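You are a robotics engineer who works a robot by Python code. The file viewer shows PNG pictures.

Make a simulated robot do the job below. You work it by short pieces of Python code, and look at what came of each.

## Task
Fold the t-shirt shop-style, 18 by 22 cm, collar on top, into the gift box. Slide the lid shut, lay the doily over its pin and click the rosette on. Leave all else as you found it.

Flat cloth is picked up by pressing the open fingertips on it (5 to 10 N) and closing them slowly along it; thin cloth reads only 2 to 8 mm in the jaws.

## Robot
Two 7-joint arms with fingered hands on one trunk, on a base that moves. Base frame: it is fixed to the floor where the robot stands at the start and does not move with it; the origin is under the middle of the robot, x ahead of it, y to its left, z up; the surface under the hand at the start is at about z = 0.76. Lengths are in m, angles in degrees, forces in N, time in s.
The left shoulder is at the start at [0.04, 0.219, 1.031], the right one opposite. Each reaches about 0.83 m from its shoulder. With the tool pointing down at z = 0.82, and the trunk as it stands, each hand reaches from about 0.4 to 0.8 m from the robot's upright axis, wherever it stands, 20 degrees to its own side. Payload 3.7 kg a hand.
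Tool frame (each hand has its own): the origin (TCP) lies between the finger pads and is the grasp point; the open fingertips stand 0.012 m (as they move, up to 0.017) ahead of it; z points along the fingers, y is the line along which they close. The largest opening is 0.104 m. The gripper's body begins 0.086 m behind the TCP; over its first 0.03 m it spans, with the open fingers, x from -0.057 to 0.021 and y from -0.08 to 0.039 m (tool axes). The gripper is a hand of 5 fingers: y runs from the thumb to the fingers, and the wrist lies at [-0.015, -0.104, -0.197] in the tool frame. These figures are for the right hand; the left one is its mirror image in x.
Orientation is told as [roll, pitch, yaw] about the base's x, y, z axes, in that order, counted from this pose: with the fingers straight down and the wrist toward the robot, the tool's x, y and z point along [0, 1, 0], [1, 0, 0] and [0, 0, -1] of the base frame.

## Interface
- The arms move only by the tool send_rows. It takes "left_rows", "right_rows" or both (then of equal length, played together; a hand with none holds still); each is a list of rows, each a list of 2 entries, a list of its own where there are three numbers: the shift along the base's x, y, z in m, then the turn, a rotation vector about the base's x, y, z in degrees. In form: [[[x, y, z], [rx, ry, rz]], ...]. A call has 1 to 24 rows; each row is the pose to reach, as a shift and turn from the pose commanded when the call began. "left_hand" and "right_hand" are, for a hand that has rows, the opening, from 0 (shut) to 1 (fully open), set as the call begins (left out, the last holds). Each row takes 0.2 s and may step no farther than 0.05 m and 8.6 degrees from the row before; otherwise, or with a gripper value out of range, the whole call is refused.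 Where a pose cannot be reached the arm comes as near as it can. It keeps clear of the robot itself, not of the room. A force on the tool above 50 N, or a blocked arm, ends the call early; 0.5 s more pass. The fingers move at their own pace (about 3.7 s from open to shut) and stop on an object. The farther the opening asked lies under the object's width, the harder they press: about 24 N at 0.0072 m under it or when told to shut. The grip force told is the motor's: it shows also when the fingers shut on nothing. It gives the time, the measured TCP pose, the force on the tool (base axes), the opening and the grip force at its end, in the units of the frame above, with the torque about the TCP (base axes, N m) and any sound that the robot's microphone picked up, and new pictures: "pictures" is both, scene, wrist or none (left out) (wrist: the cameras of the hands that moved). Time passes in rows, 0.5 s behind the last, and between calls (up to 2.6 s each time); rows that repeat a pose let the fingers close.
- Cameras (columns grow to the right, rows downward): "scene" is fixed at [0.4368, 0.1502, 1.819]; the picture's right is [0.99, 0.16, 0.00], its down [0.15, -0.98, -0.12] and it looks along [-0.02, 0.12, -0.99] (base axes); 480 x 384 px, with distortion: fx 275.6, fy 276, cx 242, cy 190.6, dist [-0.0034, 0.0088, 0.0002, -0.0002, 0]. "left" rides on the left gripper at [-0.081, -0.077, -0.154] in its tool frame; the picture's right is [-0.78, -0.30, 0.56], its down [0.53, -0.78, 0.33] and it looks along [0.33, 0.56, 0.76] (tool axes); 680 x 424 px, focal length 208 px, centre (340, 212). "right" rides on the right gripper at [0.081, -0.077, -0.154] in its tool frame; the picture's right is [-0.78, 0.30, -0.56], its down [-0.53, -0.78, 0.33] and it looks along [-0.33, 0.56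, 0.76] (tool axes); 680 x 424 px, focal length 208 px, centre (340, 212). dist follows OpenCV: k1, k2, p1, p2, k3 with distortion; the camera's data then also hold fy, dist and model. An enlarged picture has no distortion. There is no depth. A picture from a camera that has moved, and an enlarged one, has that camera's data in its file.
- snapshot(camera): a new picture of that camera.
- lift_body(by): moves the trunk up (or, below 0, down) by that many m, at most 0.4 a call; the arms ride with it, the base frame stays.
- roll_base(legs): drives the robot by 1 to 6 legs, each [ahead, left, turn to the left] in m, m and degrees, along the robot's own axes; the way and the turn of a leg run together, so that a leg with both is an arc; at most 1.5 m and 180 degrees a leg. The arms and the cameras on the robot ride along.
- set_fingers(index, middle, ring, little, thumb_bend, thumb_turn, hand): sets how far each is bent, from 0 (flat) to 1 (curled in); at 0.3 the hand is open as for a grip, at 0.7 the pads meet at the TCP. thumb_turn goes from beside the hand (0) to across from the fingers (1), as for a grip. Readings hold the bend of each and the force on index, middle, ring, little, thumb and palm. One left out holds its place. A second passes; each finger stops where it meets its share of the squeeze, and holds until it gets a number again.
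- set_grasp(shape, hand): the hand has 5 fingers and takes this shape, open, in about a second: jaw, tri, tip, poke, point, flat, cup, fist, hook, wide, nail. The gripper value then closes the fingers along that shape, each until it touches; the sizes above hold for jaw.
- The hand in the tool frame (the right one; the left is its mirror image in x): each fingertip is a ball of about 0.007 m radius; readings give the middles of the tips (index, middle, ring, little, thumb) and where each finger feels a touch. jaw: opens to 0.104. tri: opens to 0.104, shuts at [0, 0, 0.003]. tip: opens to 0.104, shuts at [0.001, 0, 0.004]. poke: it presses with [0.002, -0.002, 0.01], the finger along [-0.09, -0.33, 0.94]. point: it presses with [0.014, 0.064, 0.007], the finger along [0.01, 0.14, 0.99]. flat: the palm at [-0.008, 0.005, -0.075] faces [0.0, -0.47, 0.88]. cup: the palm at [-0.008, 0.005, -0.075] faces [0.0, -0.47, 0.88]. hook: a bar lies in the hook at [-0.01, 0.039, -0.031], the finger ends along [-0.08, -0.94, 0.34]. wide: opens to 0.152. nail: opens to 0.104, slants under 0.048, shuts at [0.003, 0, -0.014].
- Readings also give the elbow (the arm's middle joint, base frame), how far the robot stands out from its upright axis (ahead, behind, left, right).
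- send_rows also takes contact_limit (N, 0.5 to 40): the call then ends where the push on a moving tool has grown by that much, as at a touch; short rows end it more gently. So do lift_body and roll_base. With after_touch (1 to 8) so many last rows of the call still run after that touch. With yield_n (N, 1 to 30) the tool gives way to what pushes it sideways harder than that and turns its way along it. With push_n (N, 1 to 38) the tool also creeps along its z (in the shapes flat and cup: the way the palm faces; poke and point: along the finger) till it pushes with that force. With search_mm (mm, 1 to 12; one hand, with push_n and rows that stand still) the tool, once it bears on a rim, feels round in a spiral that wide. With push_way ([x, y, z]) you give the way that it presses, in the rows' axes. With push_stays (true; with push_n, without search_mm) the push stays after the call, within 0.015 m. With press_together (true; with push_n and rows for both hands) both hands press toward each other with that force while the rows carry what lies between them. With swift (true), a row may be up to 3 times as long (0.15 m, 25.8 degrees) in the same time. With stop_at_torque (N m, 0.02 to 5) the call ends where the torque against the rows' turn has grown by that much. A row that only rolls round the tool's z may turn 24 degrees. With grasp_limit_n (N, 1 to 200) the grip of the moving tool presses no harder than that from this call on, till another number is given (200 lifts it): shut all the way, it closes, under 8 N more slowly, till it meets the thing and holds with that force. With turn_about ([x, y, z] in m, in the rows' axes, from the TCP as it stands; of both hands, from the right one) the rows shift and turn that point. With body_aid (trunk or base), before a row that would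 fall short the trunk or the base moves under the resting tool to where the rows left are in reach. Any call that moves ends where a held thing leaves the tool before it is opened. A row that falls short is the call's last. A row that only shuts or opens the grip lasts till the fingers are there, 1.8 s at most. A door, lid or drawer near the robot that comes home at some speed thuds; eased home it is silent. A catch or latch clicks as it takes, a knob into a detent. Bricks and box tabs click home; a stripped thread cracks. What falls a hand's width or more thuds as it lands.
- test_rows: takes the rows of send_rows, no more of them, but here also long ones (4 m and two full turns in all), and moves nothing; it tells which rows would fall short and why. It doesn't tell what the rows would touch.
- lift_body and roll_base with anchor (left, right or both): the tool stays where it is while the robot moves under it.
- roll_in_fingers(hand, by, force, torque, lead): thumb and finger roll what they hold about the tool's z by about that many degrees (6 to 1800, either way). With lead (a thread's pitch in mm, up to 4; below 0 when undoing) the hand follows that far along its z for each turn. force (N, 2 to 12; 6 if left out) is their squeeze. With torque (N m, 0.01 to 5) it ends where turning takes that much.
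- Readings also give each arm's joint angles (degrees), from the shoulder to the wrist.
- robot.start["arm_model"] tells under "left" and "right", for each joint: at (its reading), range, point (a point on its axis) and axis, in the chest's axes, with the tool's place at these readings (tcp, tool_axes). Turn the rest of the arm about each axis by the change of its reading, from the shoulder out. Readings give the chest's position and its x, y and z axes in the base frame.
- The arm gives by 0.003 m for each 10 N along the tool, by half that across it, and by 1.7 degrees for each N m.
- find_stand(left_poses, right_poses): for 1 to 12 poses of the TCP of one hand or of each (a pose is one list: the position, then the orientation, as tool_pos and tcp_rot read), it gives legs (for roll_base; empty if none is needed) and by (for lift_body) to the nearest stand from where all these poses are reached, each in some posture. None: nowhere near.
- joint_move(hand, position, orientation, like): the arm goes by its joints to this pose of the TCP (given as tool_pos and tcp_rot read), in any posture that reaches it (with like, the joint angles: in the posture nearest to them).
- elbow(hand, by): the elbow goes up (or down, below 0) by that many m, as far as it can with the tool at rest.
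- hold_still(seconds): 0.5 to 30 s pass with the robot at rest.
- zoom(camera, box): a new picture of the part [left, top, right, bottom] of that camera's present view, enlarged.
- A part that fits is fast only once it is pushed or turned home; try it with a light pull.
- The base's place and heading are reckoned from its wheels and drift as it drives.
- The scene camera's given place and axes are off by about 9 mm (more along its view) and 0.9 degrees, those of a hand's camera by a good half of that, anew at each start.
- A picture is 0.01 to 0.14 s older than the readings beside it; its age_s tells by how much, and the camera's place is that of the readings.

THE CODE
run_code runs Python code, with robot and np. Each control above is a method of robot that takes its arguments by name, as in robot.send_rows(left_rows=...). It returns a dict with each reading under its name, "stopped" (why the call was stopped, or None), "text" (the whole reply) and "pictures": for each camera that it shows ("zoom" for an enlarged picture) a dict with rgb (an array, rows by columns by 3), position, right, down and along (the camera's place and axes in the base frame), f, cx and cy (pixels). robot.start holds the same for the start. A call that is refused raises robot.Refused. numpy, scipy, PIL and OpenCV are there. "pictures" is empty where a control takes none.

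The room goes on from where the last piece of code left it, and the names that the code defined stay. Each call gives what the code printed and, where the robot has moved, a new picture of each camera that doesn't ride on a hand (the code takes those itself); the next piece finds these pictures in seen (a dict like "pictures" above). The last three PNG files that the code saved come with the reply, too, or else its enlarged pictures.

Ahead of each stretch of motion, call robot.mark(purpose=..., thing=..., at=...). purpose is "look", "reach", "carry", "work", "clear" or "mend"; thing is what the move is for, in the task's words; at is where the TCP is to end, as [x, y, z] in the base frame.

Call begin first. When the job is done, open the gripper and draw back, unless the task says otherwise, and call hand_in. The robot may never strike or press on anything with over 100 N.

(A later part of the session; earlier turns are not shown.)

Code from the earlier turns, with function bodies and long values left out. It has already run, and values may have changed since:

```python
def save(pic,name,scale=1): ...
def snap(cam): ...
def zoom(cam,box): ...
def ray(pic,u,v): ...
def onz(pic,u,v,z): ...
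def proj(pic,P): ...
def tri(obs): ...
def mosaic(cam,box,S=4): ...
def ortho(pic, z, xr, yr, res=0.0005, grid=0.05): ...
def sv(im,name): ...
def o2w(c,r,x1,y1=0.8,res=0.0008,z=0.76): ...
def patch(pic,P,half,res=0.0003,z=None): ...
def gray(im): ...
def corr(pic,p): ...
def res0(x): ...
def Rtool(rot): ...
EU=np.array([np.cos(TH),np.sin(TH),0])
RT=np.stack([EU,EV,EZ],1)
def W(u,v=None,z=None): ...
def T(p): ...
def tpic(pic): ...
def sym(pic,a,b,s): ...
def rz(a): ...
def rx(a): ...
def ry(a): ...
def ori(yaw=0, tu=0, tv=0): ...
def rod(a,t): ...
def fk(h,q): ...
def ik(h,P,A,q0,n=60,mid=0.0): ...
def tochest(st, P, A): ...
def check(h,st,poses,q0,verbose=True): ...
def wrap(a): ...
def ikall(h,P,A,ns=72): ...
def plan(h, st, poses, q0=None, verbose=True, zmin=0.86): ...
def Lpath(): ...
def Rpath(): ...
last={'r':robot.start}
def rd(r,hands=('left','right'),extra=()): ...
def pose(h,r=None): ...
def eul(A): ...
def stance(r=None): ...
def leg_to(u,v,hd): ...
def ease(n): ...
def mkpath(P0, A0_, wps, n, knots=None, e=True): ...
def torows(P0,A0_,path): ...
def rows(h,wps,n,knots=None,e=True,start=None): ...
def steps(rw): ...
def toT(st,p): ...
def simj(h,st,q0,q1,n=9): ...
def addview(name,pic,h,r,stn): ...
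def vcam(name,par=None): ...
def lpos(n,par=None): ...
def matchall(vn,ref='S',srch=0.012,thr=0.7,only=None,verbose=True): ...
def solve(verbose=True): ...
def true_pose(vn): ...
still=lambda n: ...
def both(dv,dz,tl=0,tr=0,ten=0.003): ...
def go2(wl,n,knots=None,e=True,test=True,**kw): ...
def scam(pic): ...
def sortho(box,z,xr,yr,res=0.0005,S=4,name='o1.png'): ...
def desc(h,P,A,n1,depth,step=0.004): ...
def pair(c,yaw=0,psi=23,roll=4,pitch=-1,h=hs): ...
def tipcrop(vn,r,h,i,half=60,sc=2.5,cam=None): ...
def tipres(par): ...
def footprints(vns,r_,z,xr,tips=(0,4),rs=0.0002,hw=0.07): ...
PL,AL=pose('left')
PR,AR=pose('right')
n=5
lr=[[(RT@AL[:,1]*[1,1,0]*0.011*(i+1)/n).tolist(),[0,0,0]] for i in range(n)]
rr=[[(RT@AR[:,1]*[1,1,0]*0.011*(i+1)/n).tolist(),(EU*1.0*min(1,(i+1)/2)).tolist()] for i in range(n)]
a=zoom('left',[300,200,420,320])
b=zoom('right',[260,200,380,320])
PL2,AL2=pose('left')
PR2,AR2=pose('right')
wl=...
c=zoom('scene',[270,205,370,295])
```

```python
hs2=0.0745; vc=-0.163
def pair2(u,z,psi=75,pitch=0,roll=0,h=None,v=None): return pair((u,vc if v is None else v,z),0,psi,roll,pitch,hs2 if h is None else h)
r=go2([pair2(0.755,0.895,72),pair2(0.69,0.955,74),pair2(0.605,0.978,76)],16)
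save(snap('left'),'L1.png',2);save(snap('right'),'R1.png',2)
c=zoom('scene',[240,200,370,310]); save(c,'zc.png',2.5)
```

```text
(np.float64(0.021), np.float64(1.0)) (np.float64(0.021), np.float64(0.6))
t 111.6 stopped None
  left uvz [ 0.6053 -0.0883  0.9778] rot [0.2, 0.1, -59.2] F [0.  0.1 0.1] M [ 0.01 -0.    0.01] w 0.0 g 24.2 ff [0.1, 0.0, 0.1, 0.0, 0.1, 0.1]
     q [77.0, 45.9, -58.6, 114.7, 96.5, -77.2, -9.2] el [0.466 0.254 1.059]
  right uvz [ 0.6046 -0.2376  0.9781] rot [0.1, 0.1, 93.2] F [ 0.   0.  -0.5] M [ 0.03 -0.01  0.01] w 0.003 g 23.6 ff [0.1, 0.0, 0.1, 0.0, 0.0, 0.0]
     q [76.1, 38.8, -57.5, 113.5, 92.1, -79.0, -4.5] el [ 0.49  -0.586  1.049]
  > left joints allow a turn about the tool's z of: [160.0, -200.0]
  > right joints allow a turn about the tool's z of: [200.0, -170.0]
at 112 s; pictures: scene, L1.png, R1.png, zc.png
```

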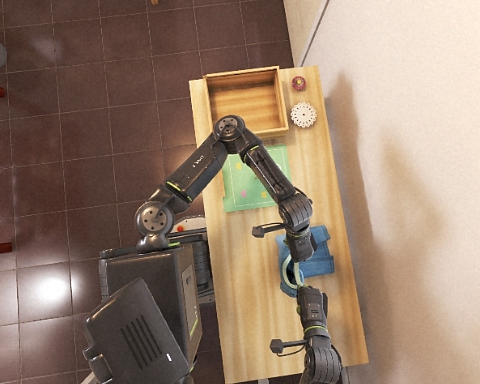

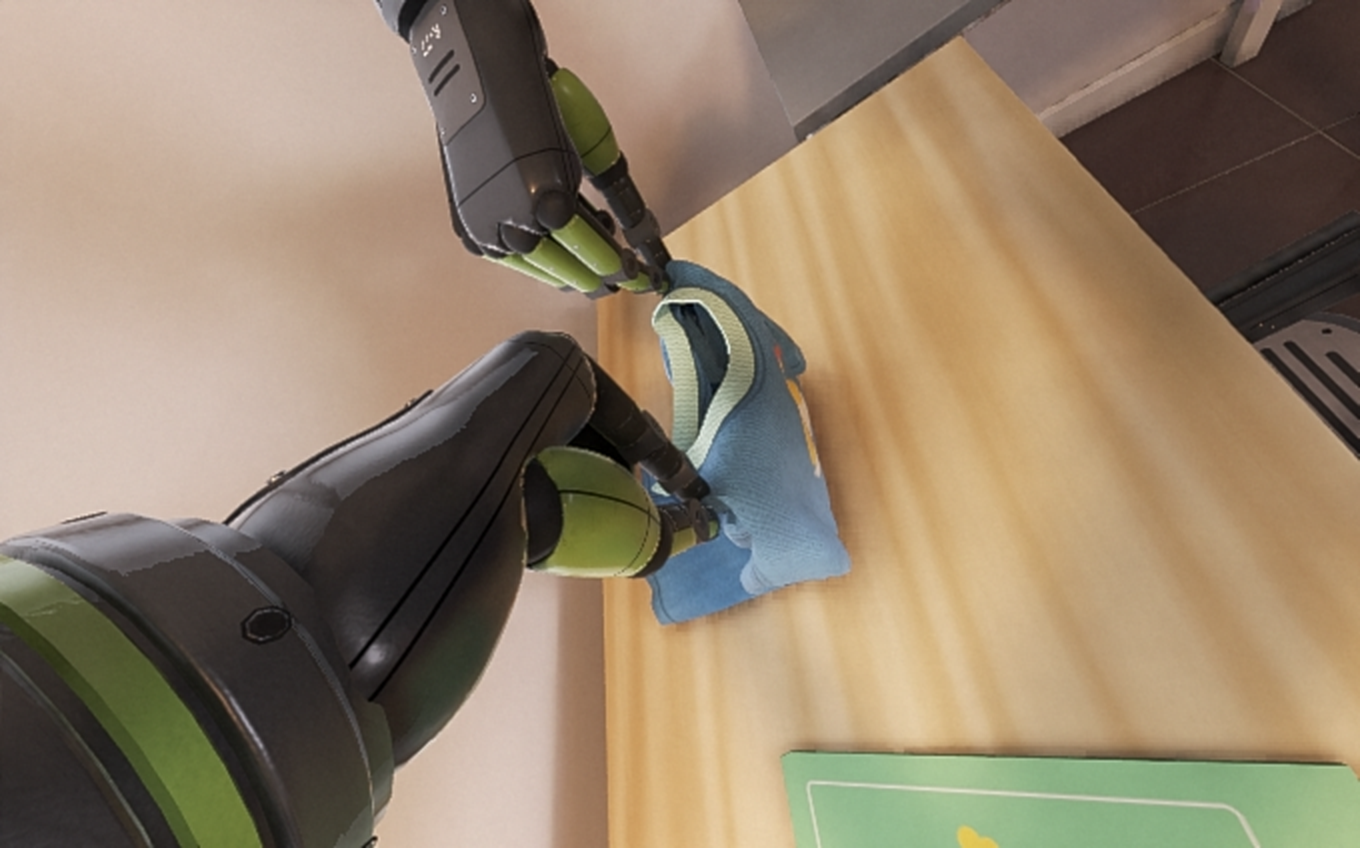

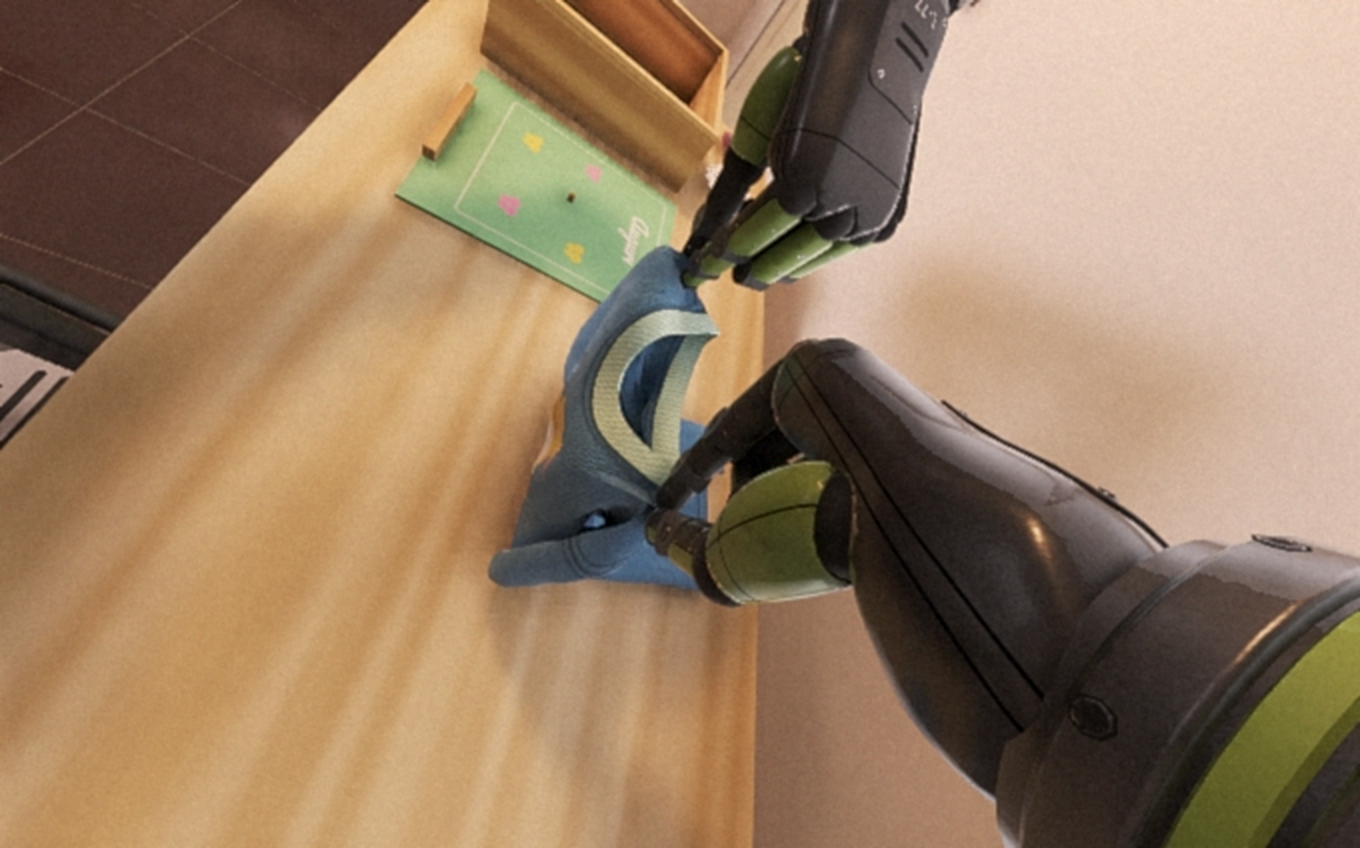

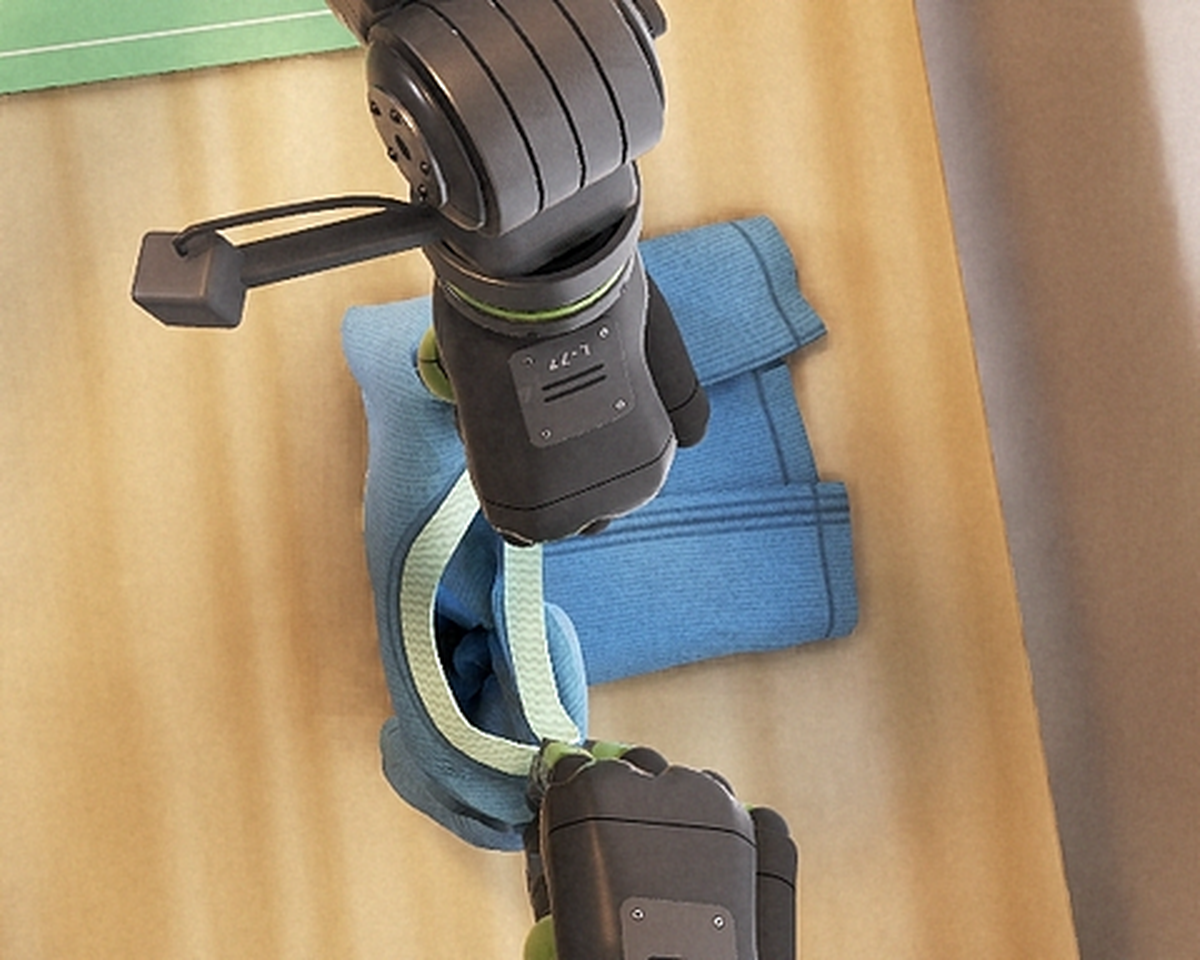

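```python
m=sortho([240,200,380,340],0.768,(0.5,0.9),(-0.35,0.05),0.0004)
a=zoom('left',[290,190,450,330]); save(a,'za.png',2)
b=zoom('right',[230,190,390,320]); save(b,'zb.png',2)
```

```text
at 112 s; pictures: o1.png, za.png, zb.png
```

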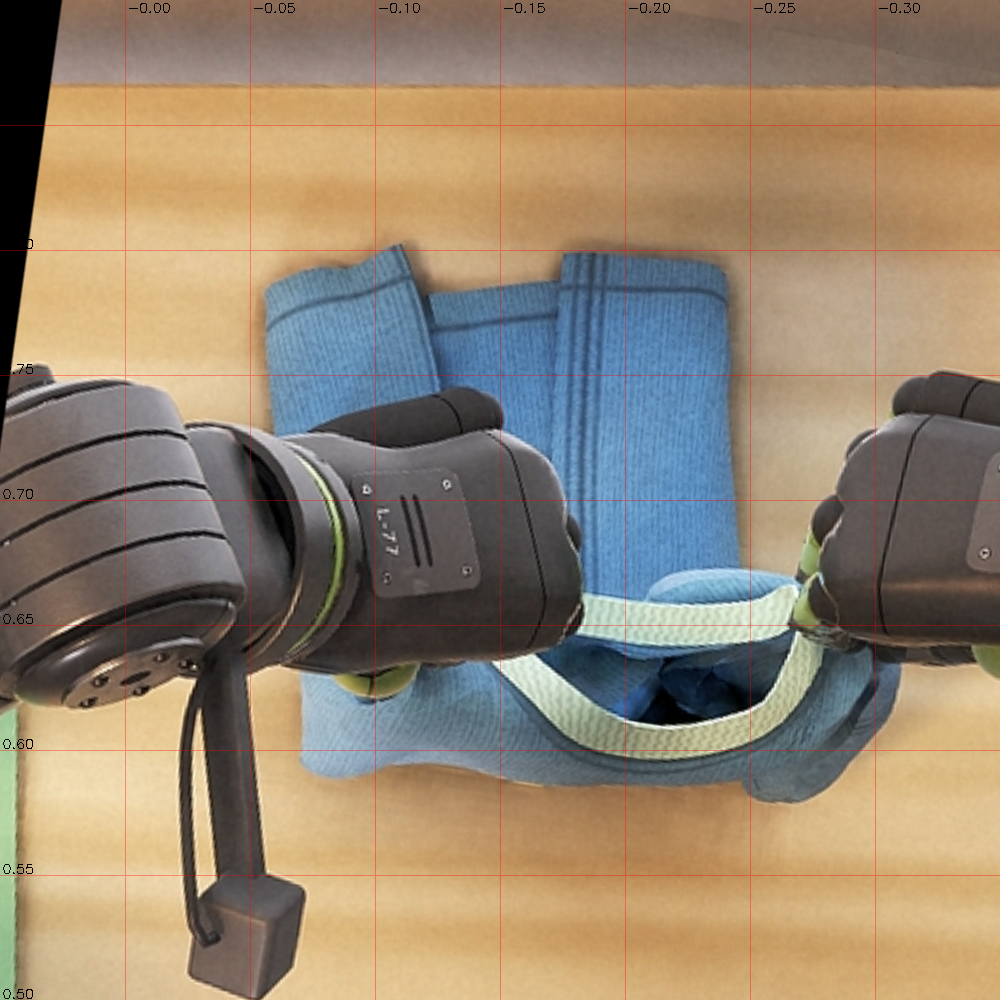

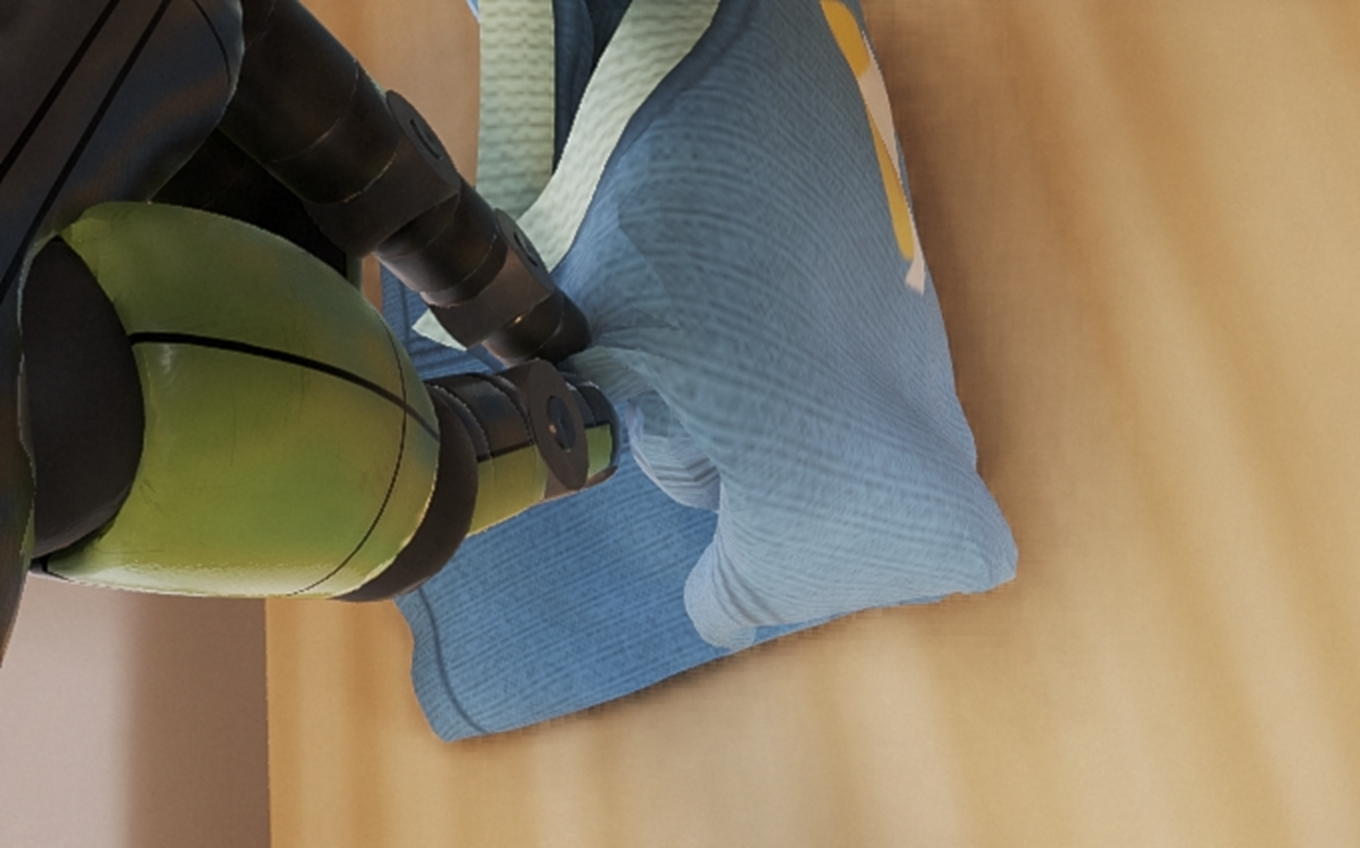

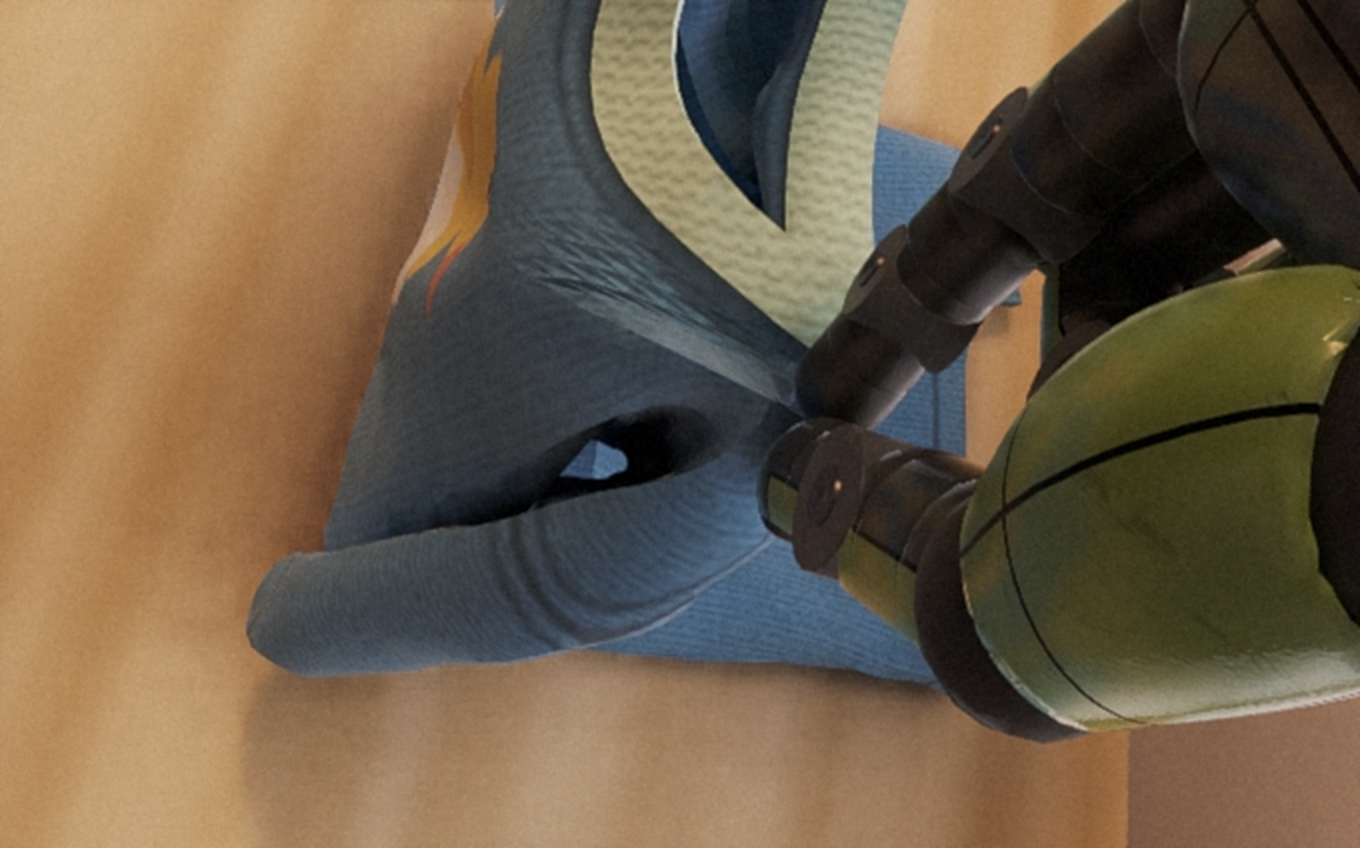

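```python
import inspect
print(stance())
for h in ['left','right']:
    print(h,pose(h))
```

```text
(np.float64(0.1989463586071205), np.float64(-0.18075219610551624), np.float64(-0.03893021667359885), np.float64(1.1005))
left (array([ 0.6053, -0.0883,  0.9778]), array([[ 0.9709,  0.2394,  0.003 ],
       [ 0.2394, -0.9709,  0.0025],
       [ 0.0035, -0.0017, -1.    ]]))
right (array([ 0.6046, -0.2376,  0.9781]), array([[-0.9713,  0.2377, -0.0021],
       [ 0.2377,  0.9713, -0.0013],
       [ 0.0017, -0.0017, -1.    ]]))
at 112 s; pictures: none, as the robot has not moved
```

```python
m=mosaic('scene',[160,150,400,384],4); save(m,'s1.png',1)
pl=snap('left'); save(pl,'l1.png',2); pr=snap('right'); save(pr,'r1.png',2)
```

```text
at 112 s; pictures: s1.png, l1.png, r1.png
```

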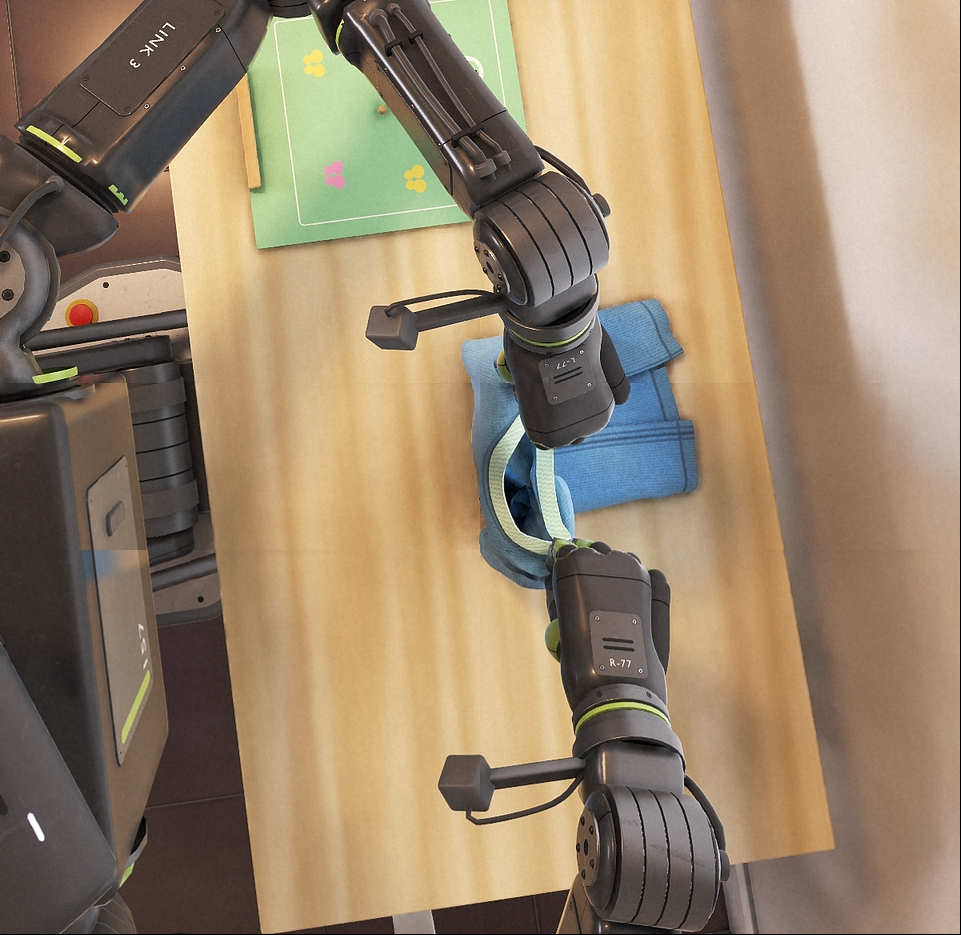

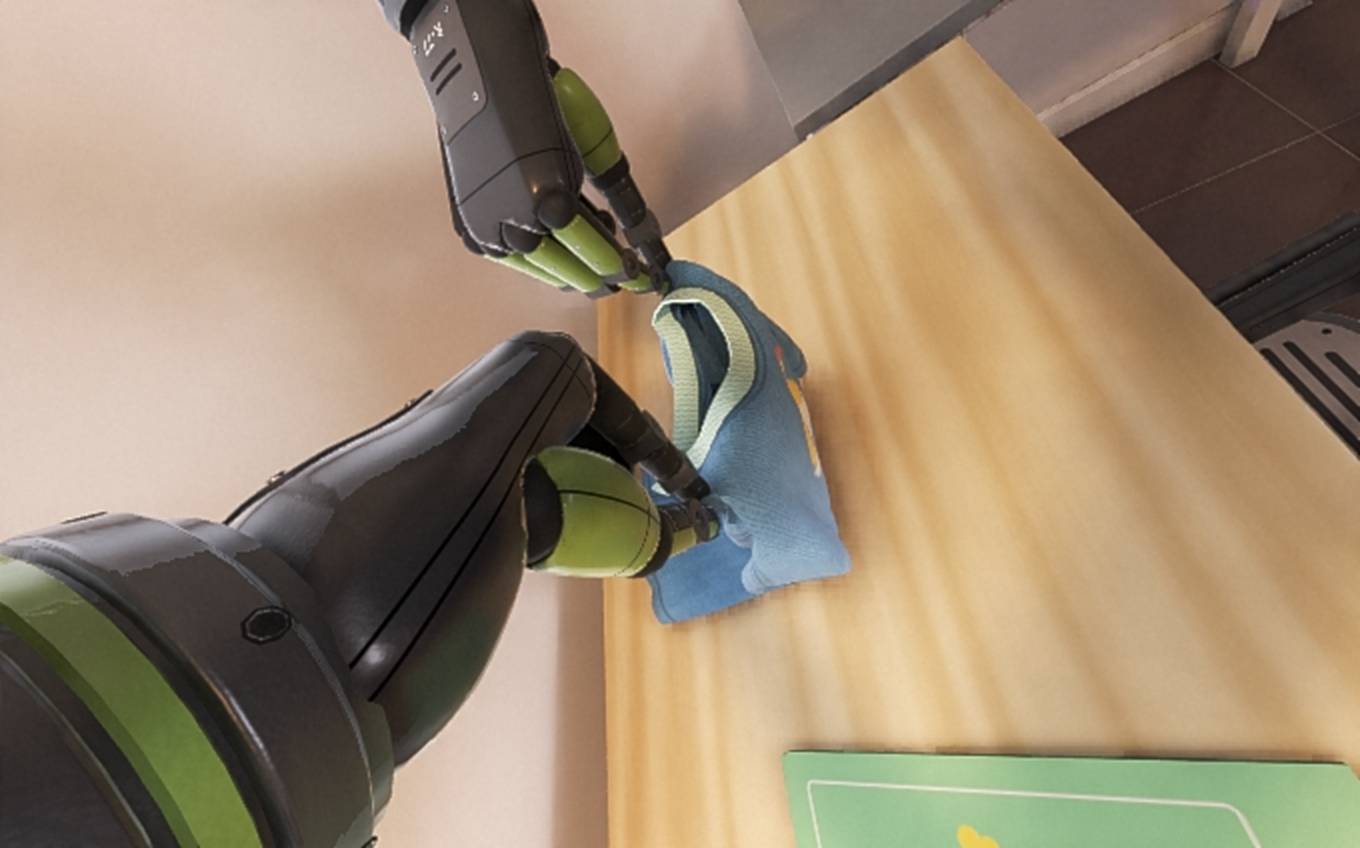

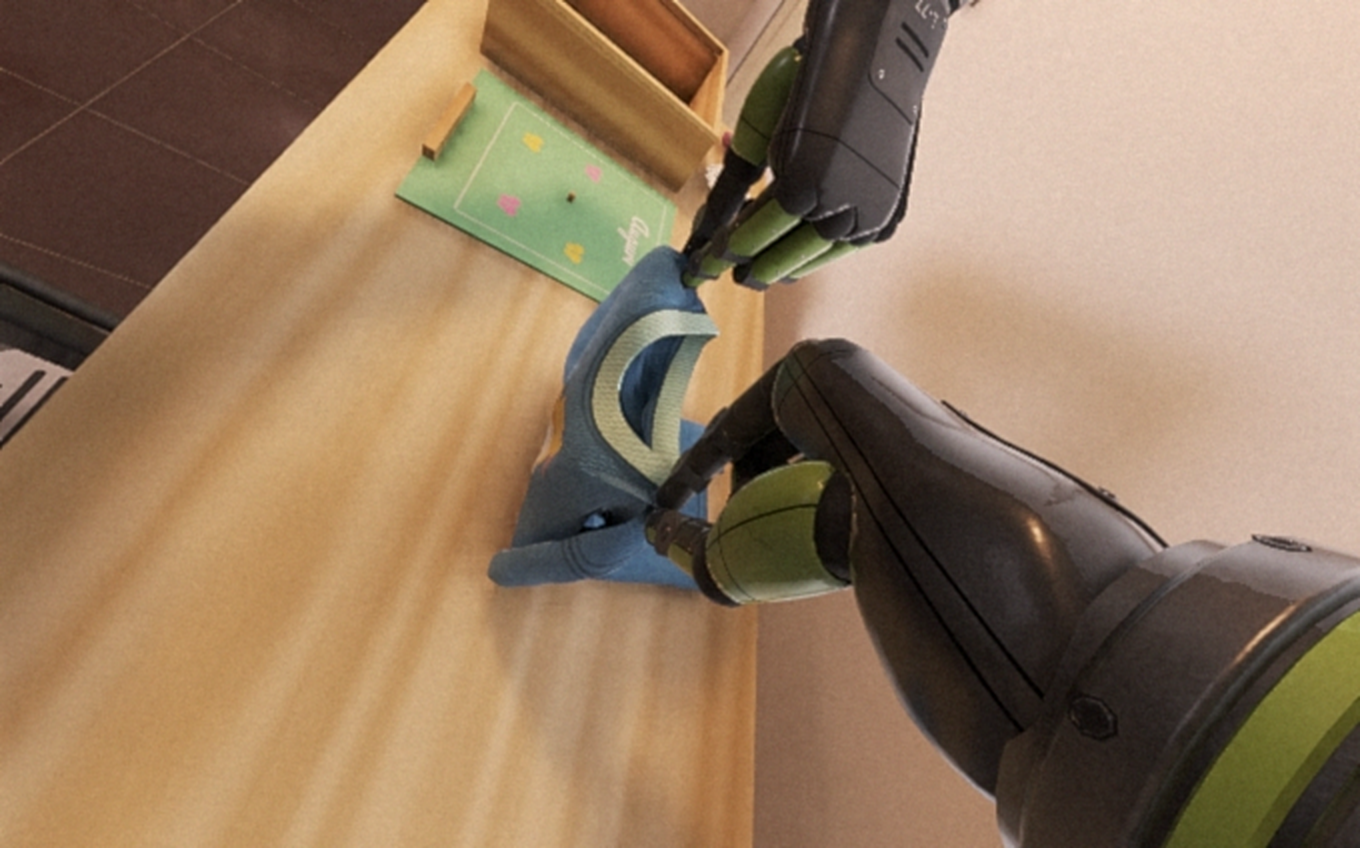

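```python
save(mosaic('right',[220,110,380,310],6),'r2.png',1)
save(mosaic('left',[300,110,450,320],6),'l2.png',1)
save(mosaic('scene',[260,215,345,305],6),'s2.png',2)
```

```text
at 112 s; pictures: r2.png, l2.png, s2.png
```

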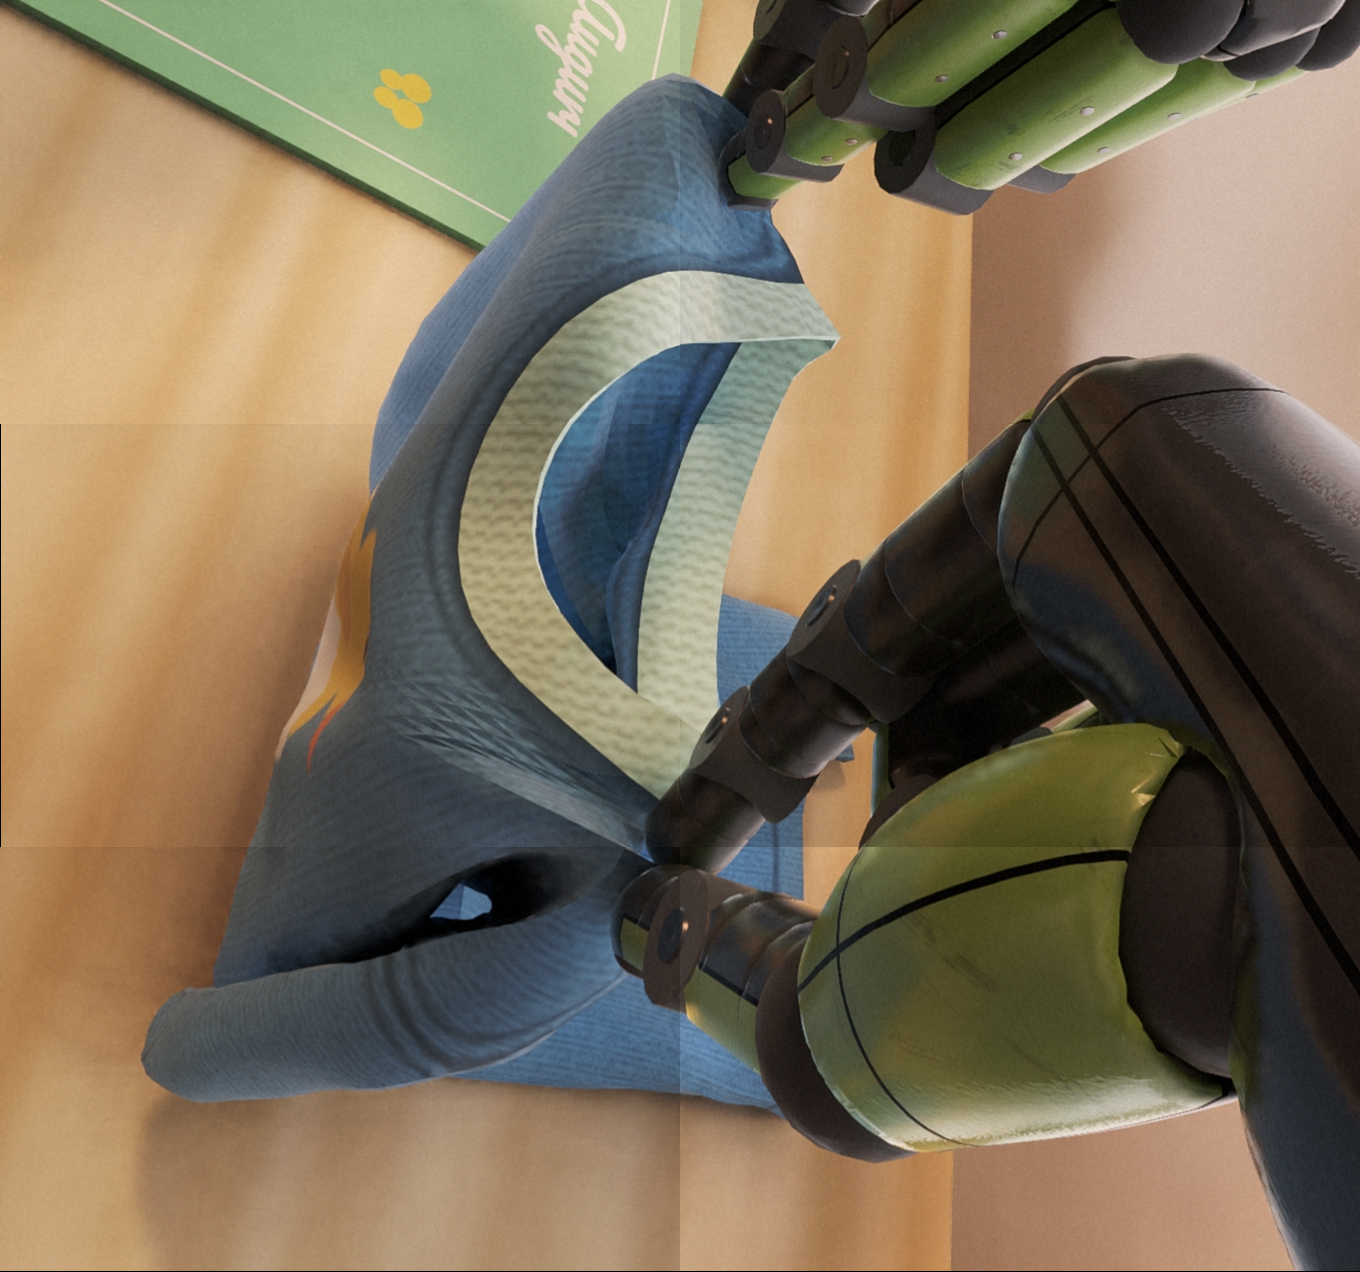

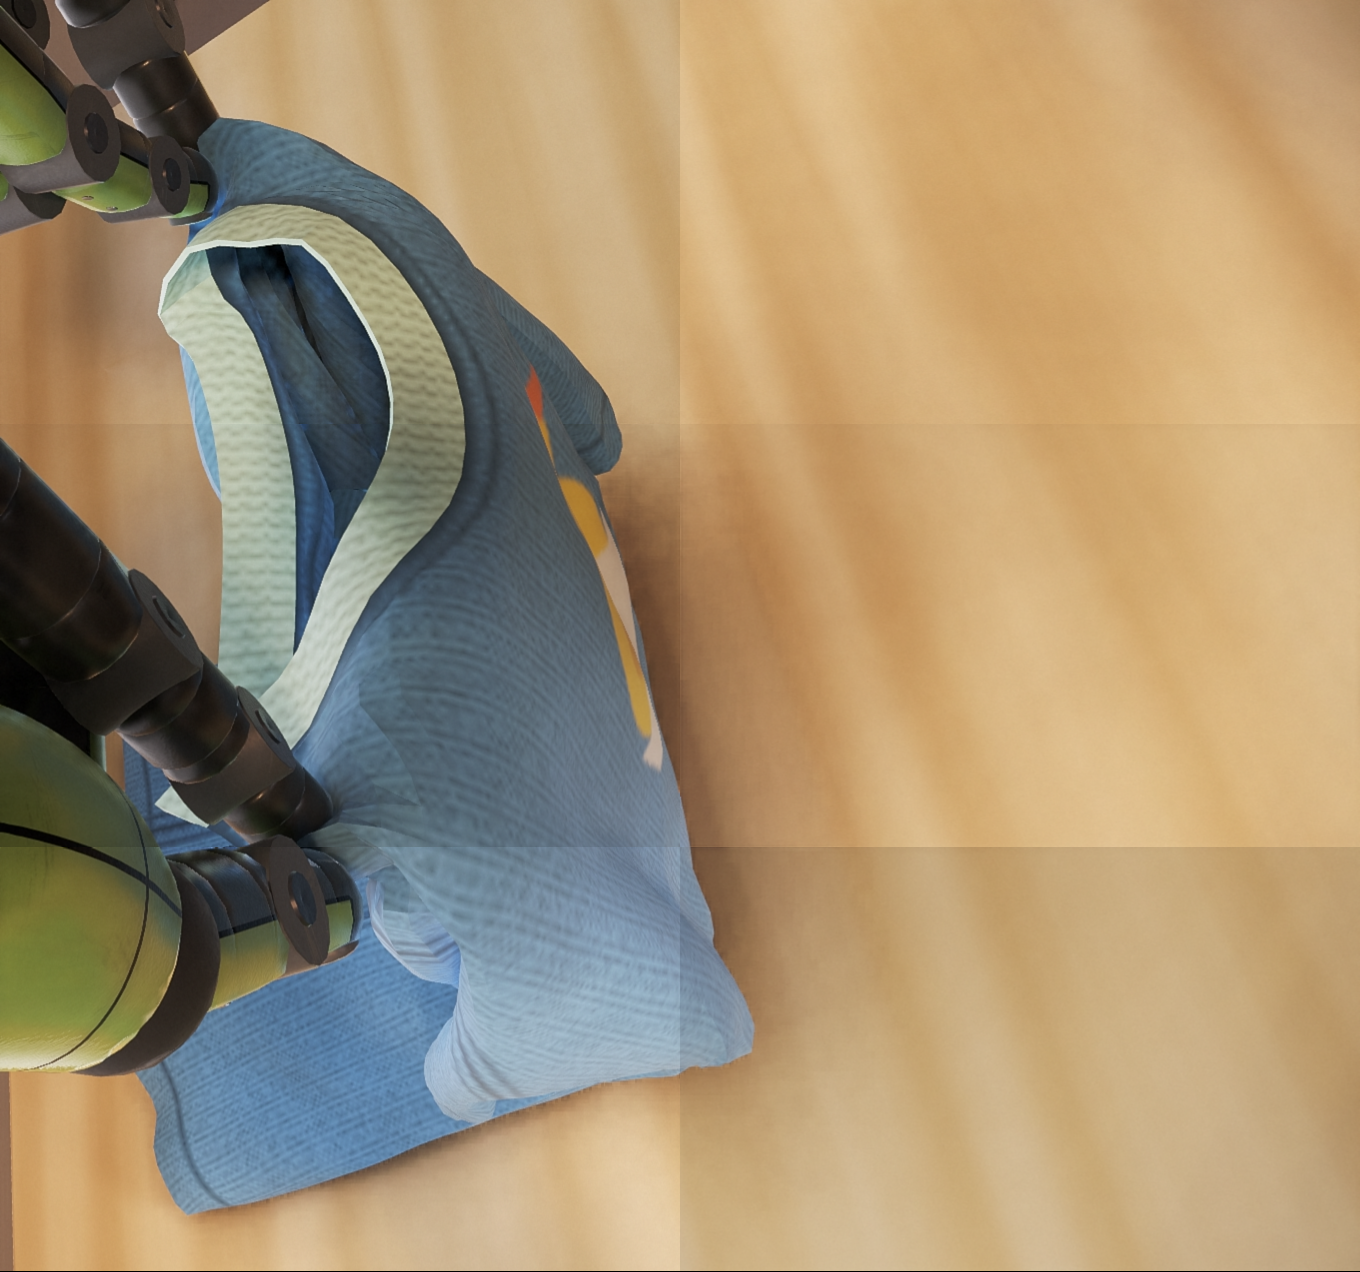

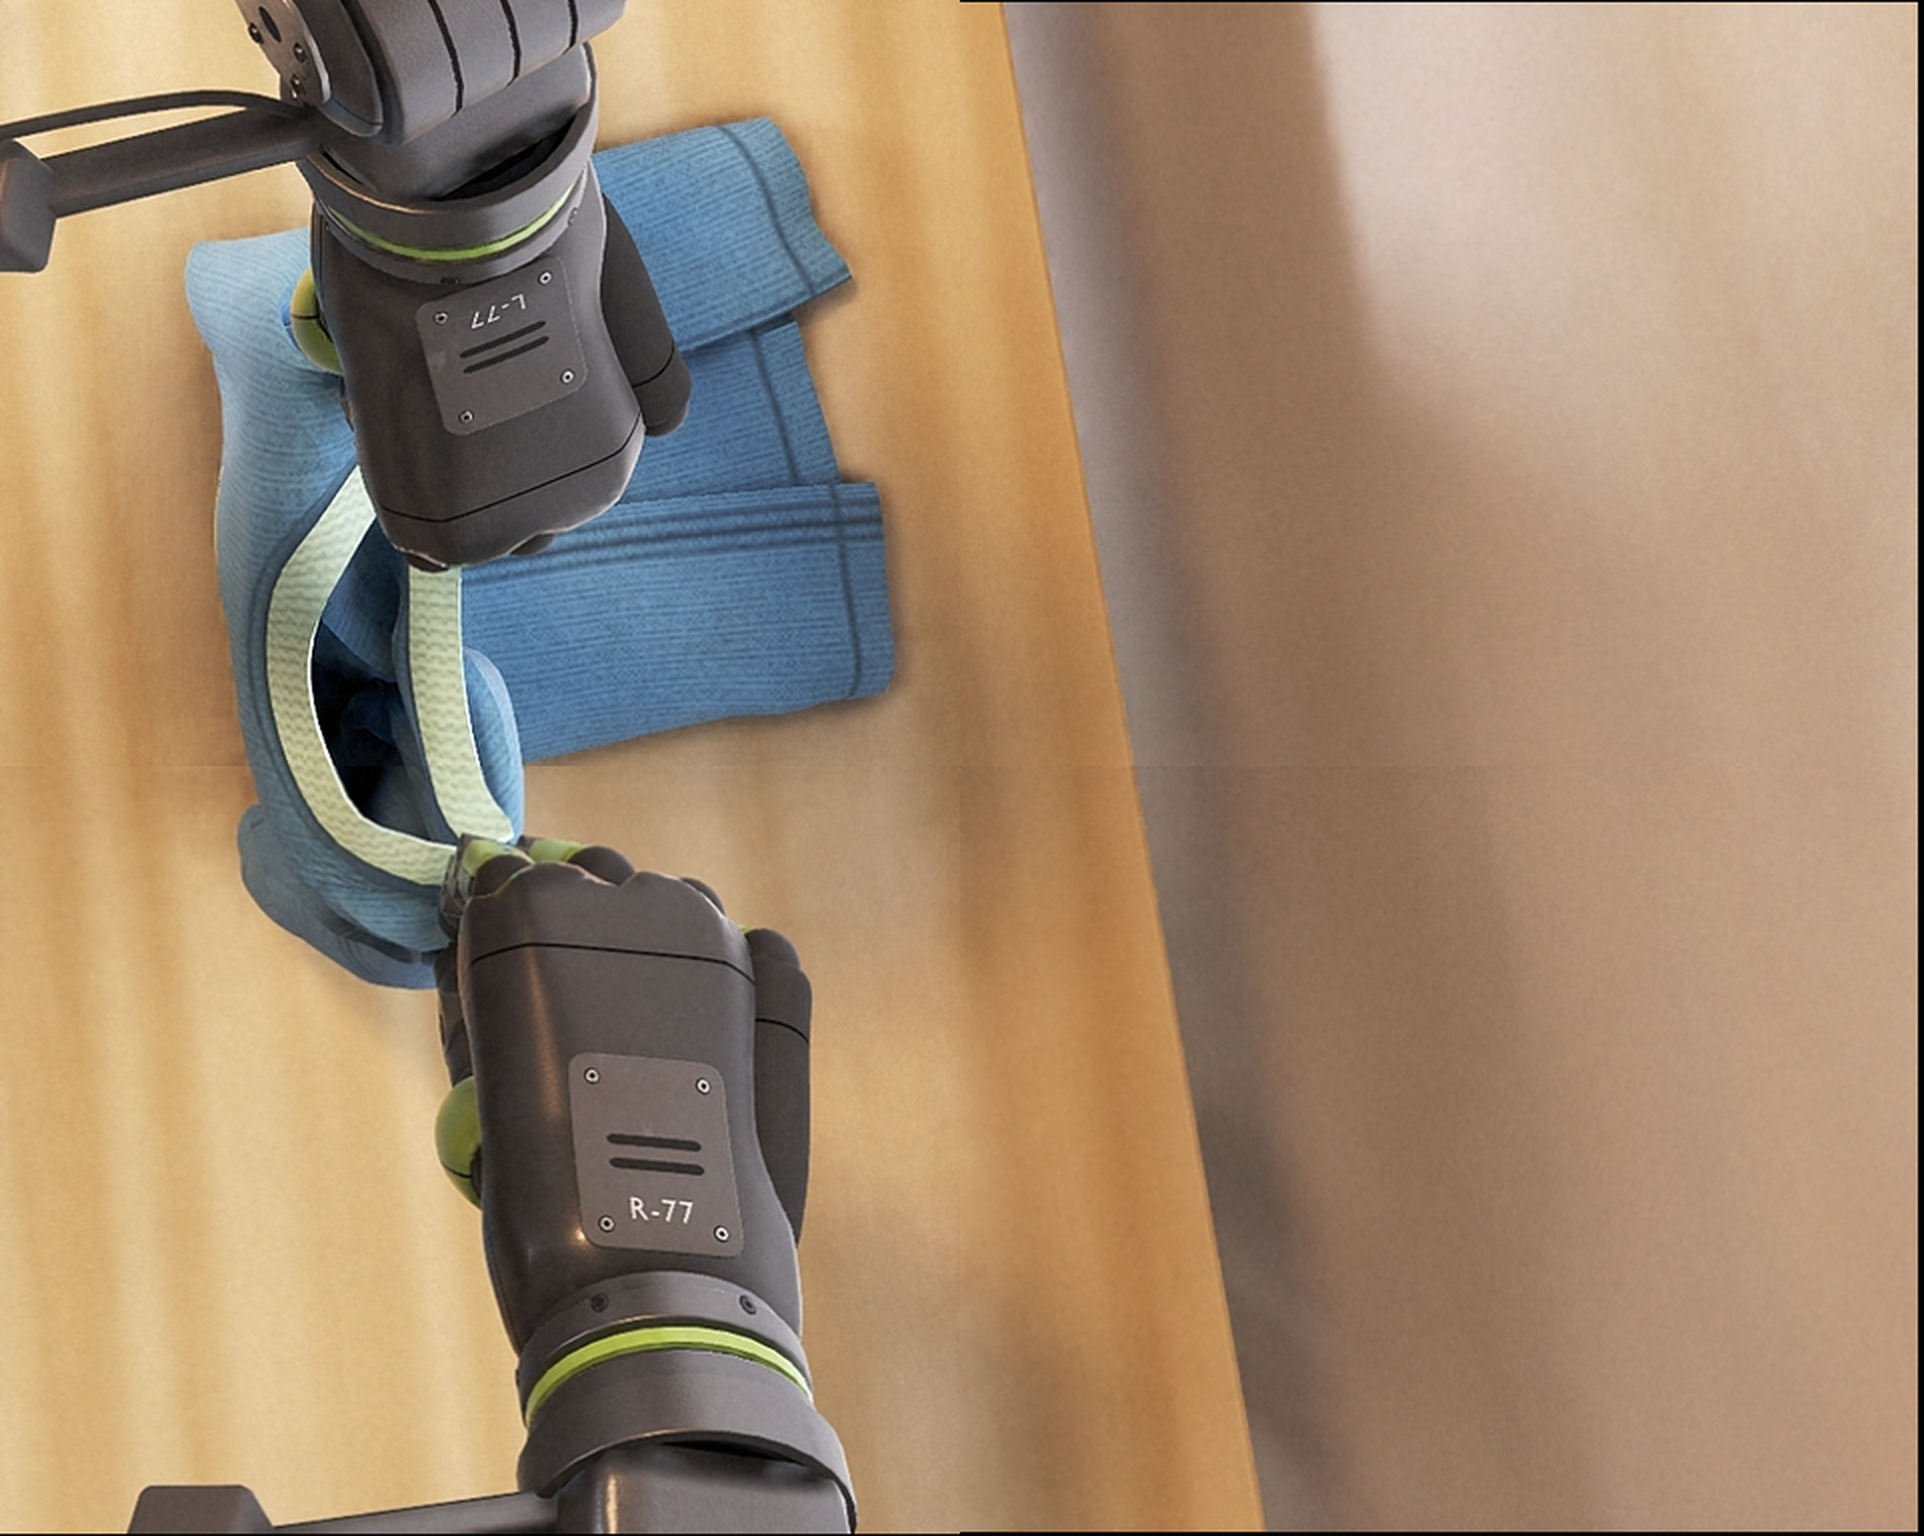

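```python
qL=np.array(last['r']['left_joint angles']); qR=np.array(last['r']['right_joint angles']); print(qL,qR)
for su in (0.07,0.10):
    st=(su,-0.19,0,1.10); print('--- st',st)
    seq=[pair2(0.605-(0.2-su),0.978,76),pair2(0.43,0.88,76),pair2(0.375,0.785,76,pitch=0),pair2(0.375,0.86,76,pitch=0)]
    plan('left',st,[s[0] for s in seq],qL); plan('right',st,[s[1] for s in seq],qR)
    seq=[pair2(0.775,0.775,30,h=0.06,v=-0.15),pair2(0.58,0.97,30,h=0.06,v=-0.15),pair2(0.39,0.79,30,h=0.06,v=-0.15)]
    plan('left',st,[s[0] for s in seq],qL); plan('right',st,[s[1] for s in seq],qR)
```

```text
[ 77.   45.9 -58.6 114.7  96.5 -77.2  -9.2] [ 76.1  38.8 -57.5 113.5  92.1 -79.   -4.5]
--- st (0.07, -0.19, 0, 1.1)
l [ 0.475 -0.089  0.978] [ 76  48 -58 115  98 -77 -11] mg 29 el [0.33 0.25 1.06] wr_ch [0.39 0.21 0.08]
l [ 0.43  -0.089  0.88 ] [ 63  54 -63 126  85 -66  -9] mg 17 el [0.29 0.27 1.02] wr_ch [ 0.35  0.21 -0.02]
l [ 0.375 -0.089  0.785] [ 48  58 -71 133  67 -55  -7] mg 11 el [0.25 0.29 0.98] wr_ch [ 0.29  0.21 -0.12]
l [ 0.375 -0.089  0.86 ] [ 54  58 -60 138  78 -65  -3] mg 6 el [0.26 0.29 1.  ] wr_ch [ 0.29  0.21 -0.04]
r [ 0.475 -0.238  0.978] [ 73  35 -53 113  88 -83  -3] mg 30 el [ 0.37 -0.58  1.03] wr_ch [ 0.39 -0.15  0.08]
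r [ 0.43  -0.238  0.88 ] [ 60  41 -60 125  76 -73  -1] mg 19 el [ 0.33 -0.61  0.98] wr_ch [ 0.35 -0.15 -0.02]
r [ 0.375 -0.238  0.785] [ 46  45 -69 131  58 -63   2] mg 12 el [ 0.29 -0.62  0.94] wr_ch [ 0.29 -0.15 -0.12]
r [ 0.375 -0.238  0.86 ] [ 53  43 -60 136  69 -74   7] mg 8 el [ 0.31 -0.61  0.96] wr_ch [ 0.29 -0.15 -0.04]
l [ 0.775 -0.09   0.775] [ 72   9 -67  31  72 -48 -14] mg 28 el [0.41 0.06 1.01] wr_ch [ 0.62  0.17 -0.13]
l [ 0.58 -0.09  0.97] [ 81  40 -66 107  68 -79  33] mg 36 el [0.36 0.22 1.07] wr_ch [0.43 0.17 0.07]
l [ 0.39 -0.09  0.79] [ 46  52 -75 143  27 -76  57] mg 1 el [0.27 0.26 0.96] wr_ch [ 0.24  0.17 -0.11]
right unreachable [ 0.775 -0.21   0.775] d 0.6118058398951384
--- st (0.1, -0.19, 0, 1.1)
l [ 0.505 -0.089  0.978] [ 76  48 -58 115  98 -77 -11] mg 29 el [0.36 0.25 1.06] wr_ch [0.39 0.21 0.08]
l [ 0.43  -0.089  0.88 ] [ 60  56 -61 133  83 -66  -5] mg 11 el [0.31 0.28 1.01] wr_ch [ 0.32  0.21 -0.02]
l [ 0.375 -0.089  0.785] [ 44  60 -70 138  62 -55  -3] mg 5 el [0.27 0.29 0.98] wr_ch [ 0.26  0.21 -0.12]
l [ 0.375 -0.089  0.86 ] [ 51  60 -59 144  75 -66   1] mg 0 el [0.28 0.29 1.  ] wr_ch [ 0.26  0.21 -0.04]
r [ 0.505 -0.238  0.978] [ 73  35 -53 113  88 -83  -3] mg 30 el [ 0.4  -0.58  1.03] wr_ch [ 0.39 -0.15  0.08]
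r [ 0.43  -0.238  0.88 ] [ 58  42 -59 131  74 -74   4] mg 12 el [ 0.35 -0.61  0.98] wr_ch [ 0.32 -0.15 -0.02]
r [ 0.375 -0.238  0.785] [ 43  46 -69 137  54 -65   6] mg 7 el [ 0.3  -0.63  0.93] wr_ch [ 0.26 -0.15 -0.12]
r [ 0.375 -0.238  0.86 ] [ 51  43 -60 142  66 -75  11] mg 2 el [ 0.33 -0.62  0.96] wr_ch [ 0.26 -0.15 -0.04]
left unreachable [ 0.39 -0.09  0.79] d 0.20922048561829507
r [ 0.775 -0.21   0.775] [ 73   6 -78  42  67 -47   7] mg 29 el [ 0.44 -0.43  1.01] wr_ch [ 0.59 -0.09 -0.13]
r [ 0.58 -0.21  0.97] [ 88  29 -74 109  65 -80  48] mg 35 el [ 0.43 -0.55  1.09] wr_ch [ 0.4  -0.09  0.07]
r [ 0.39 -0.21  0.79] [ 59  31 -93 141  22 -90  75] mg 3 el [ 0.38 -0.56  0.95] wr_ch [ 0.21 -0.09 -0.11]
at 112 s; pictures: none, as the robot has not moved
```

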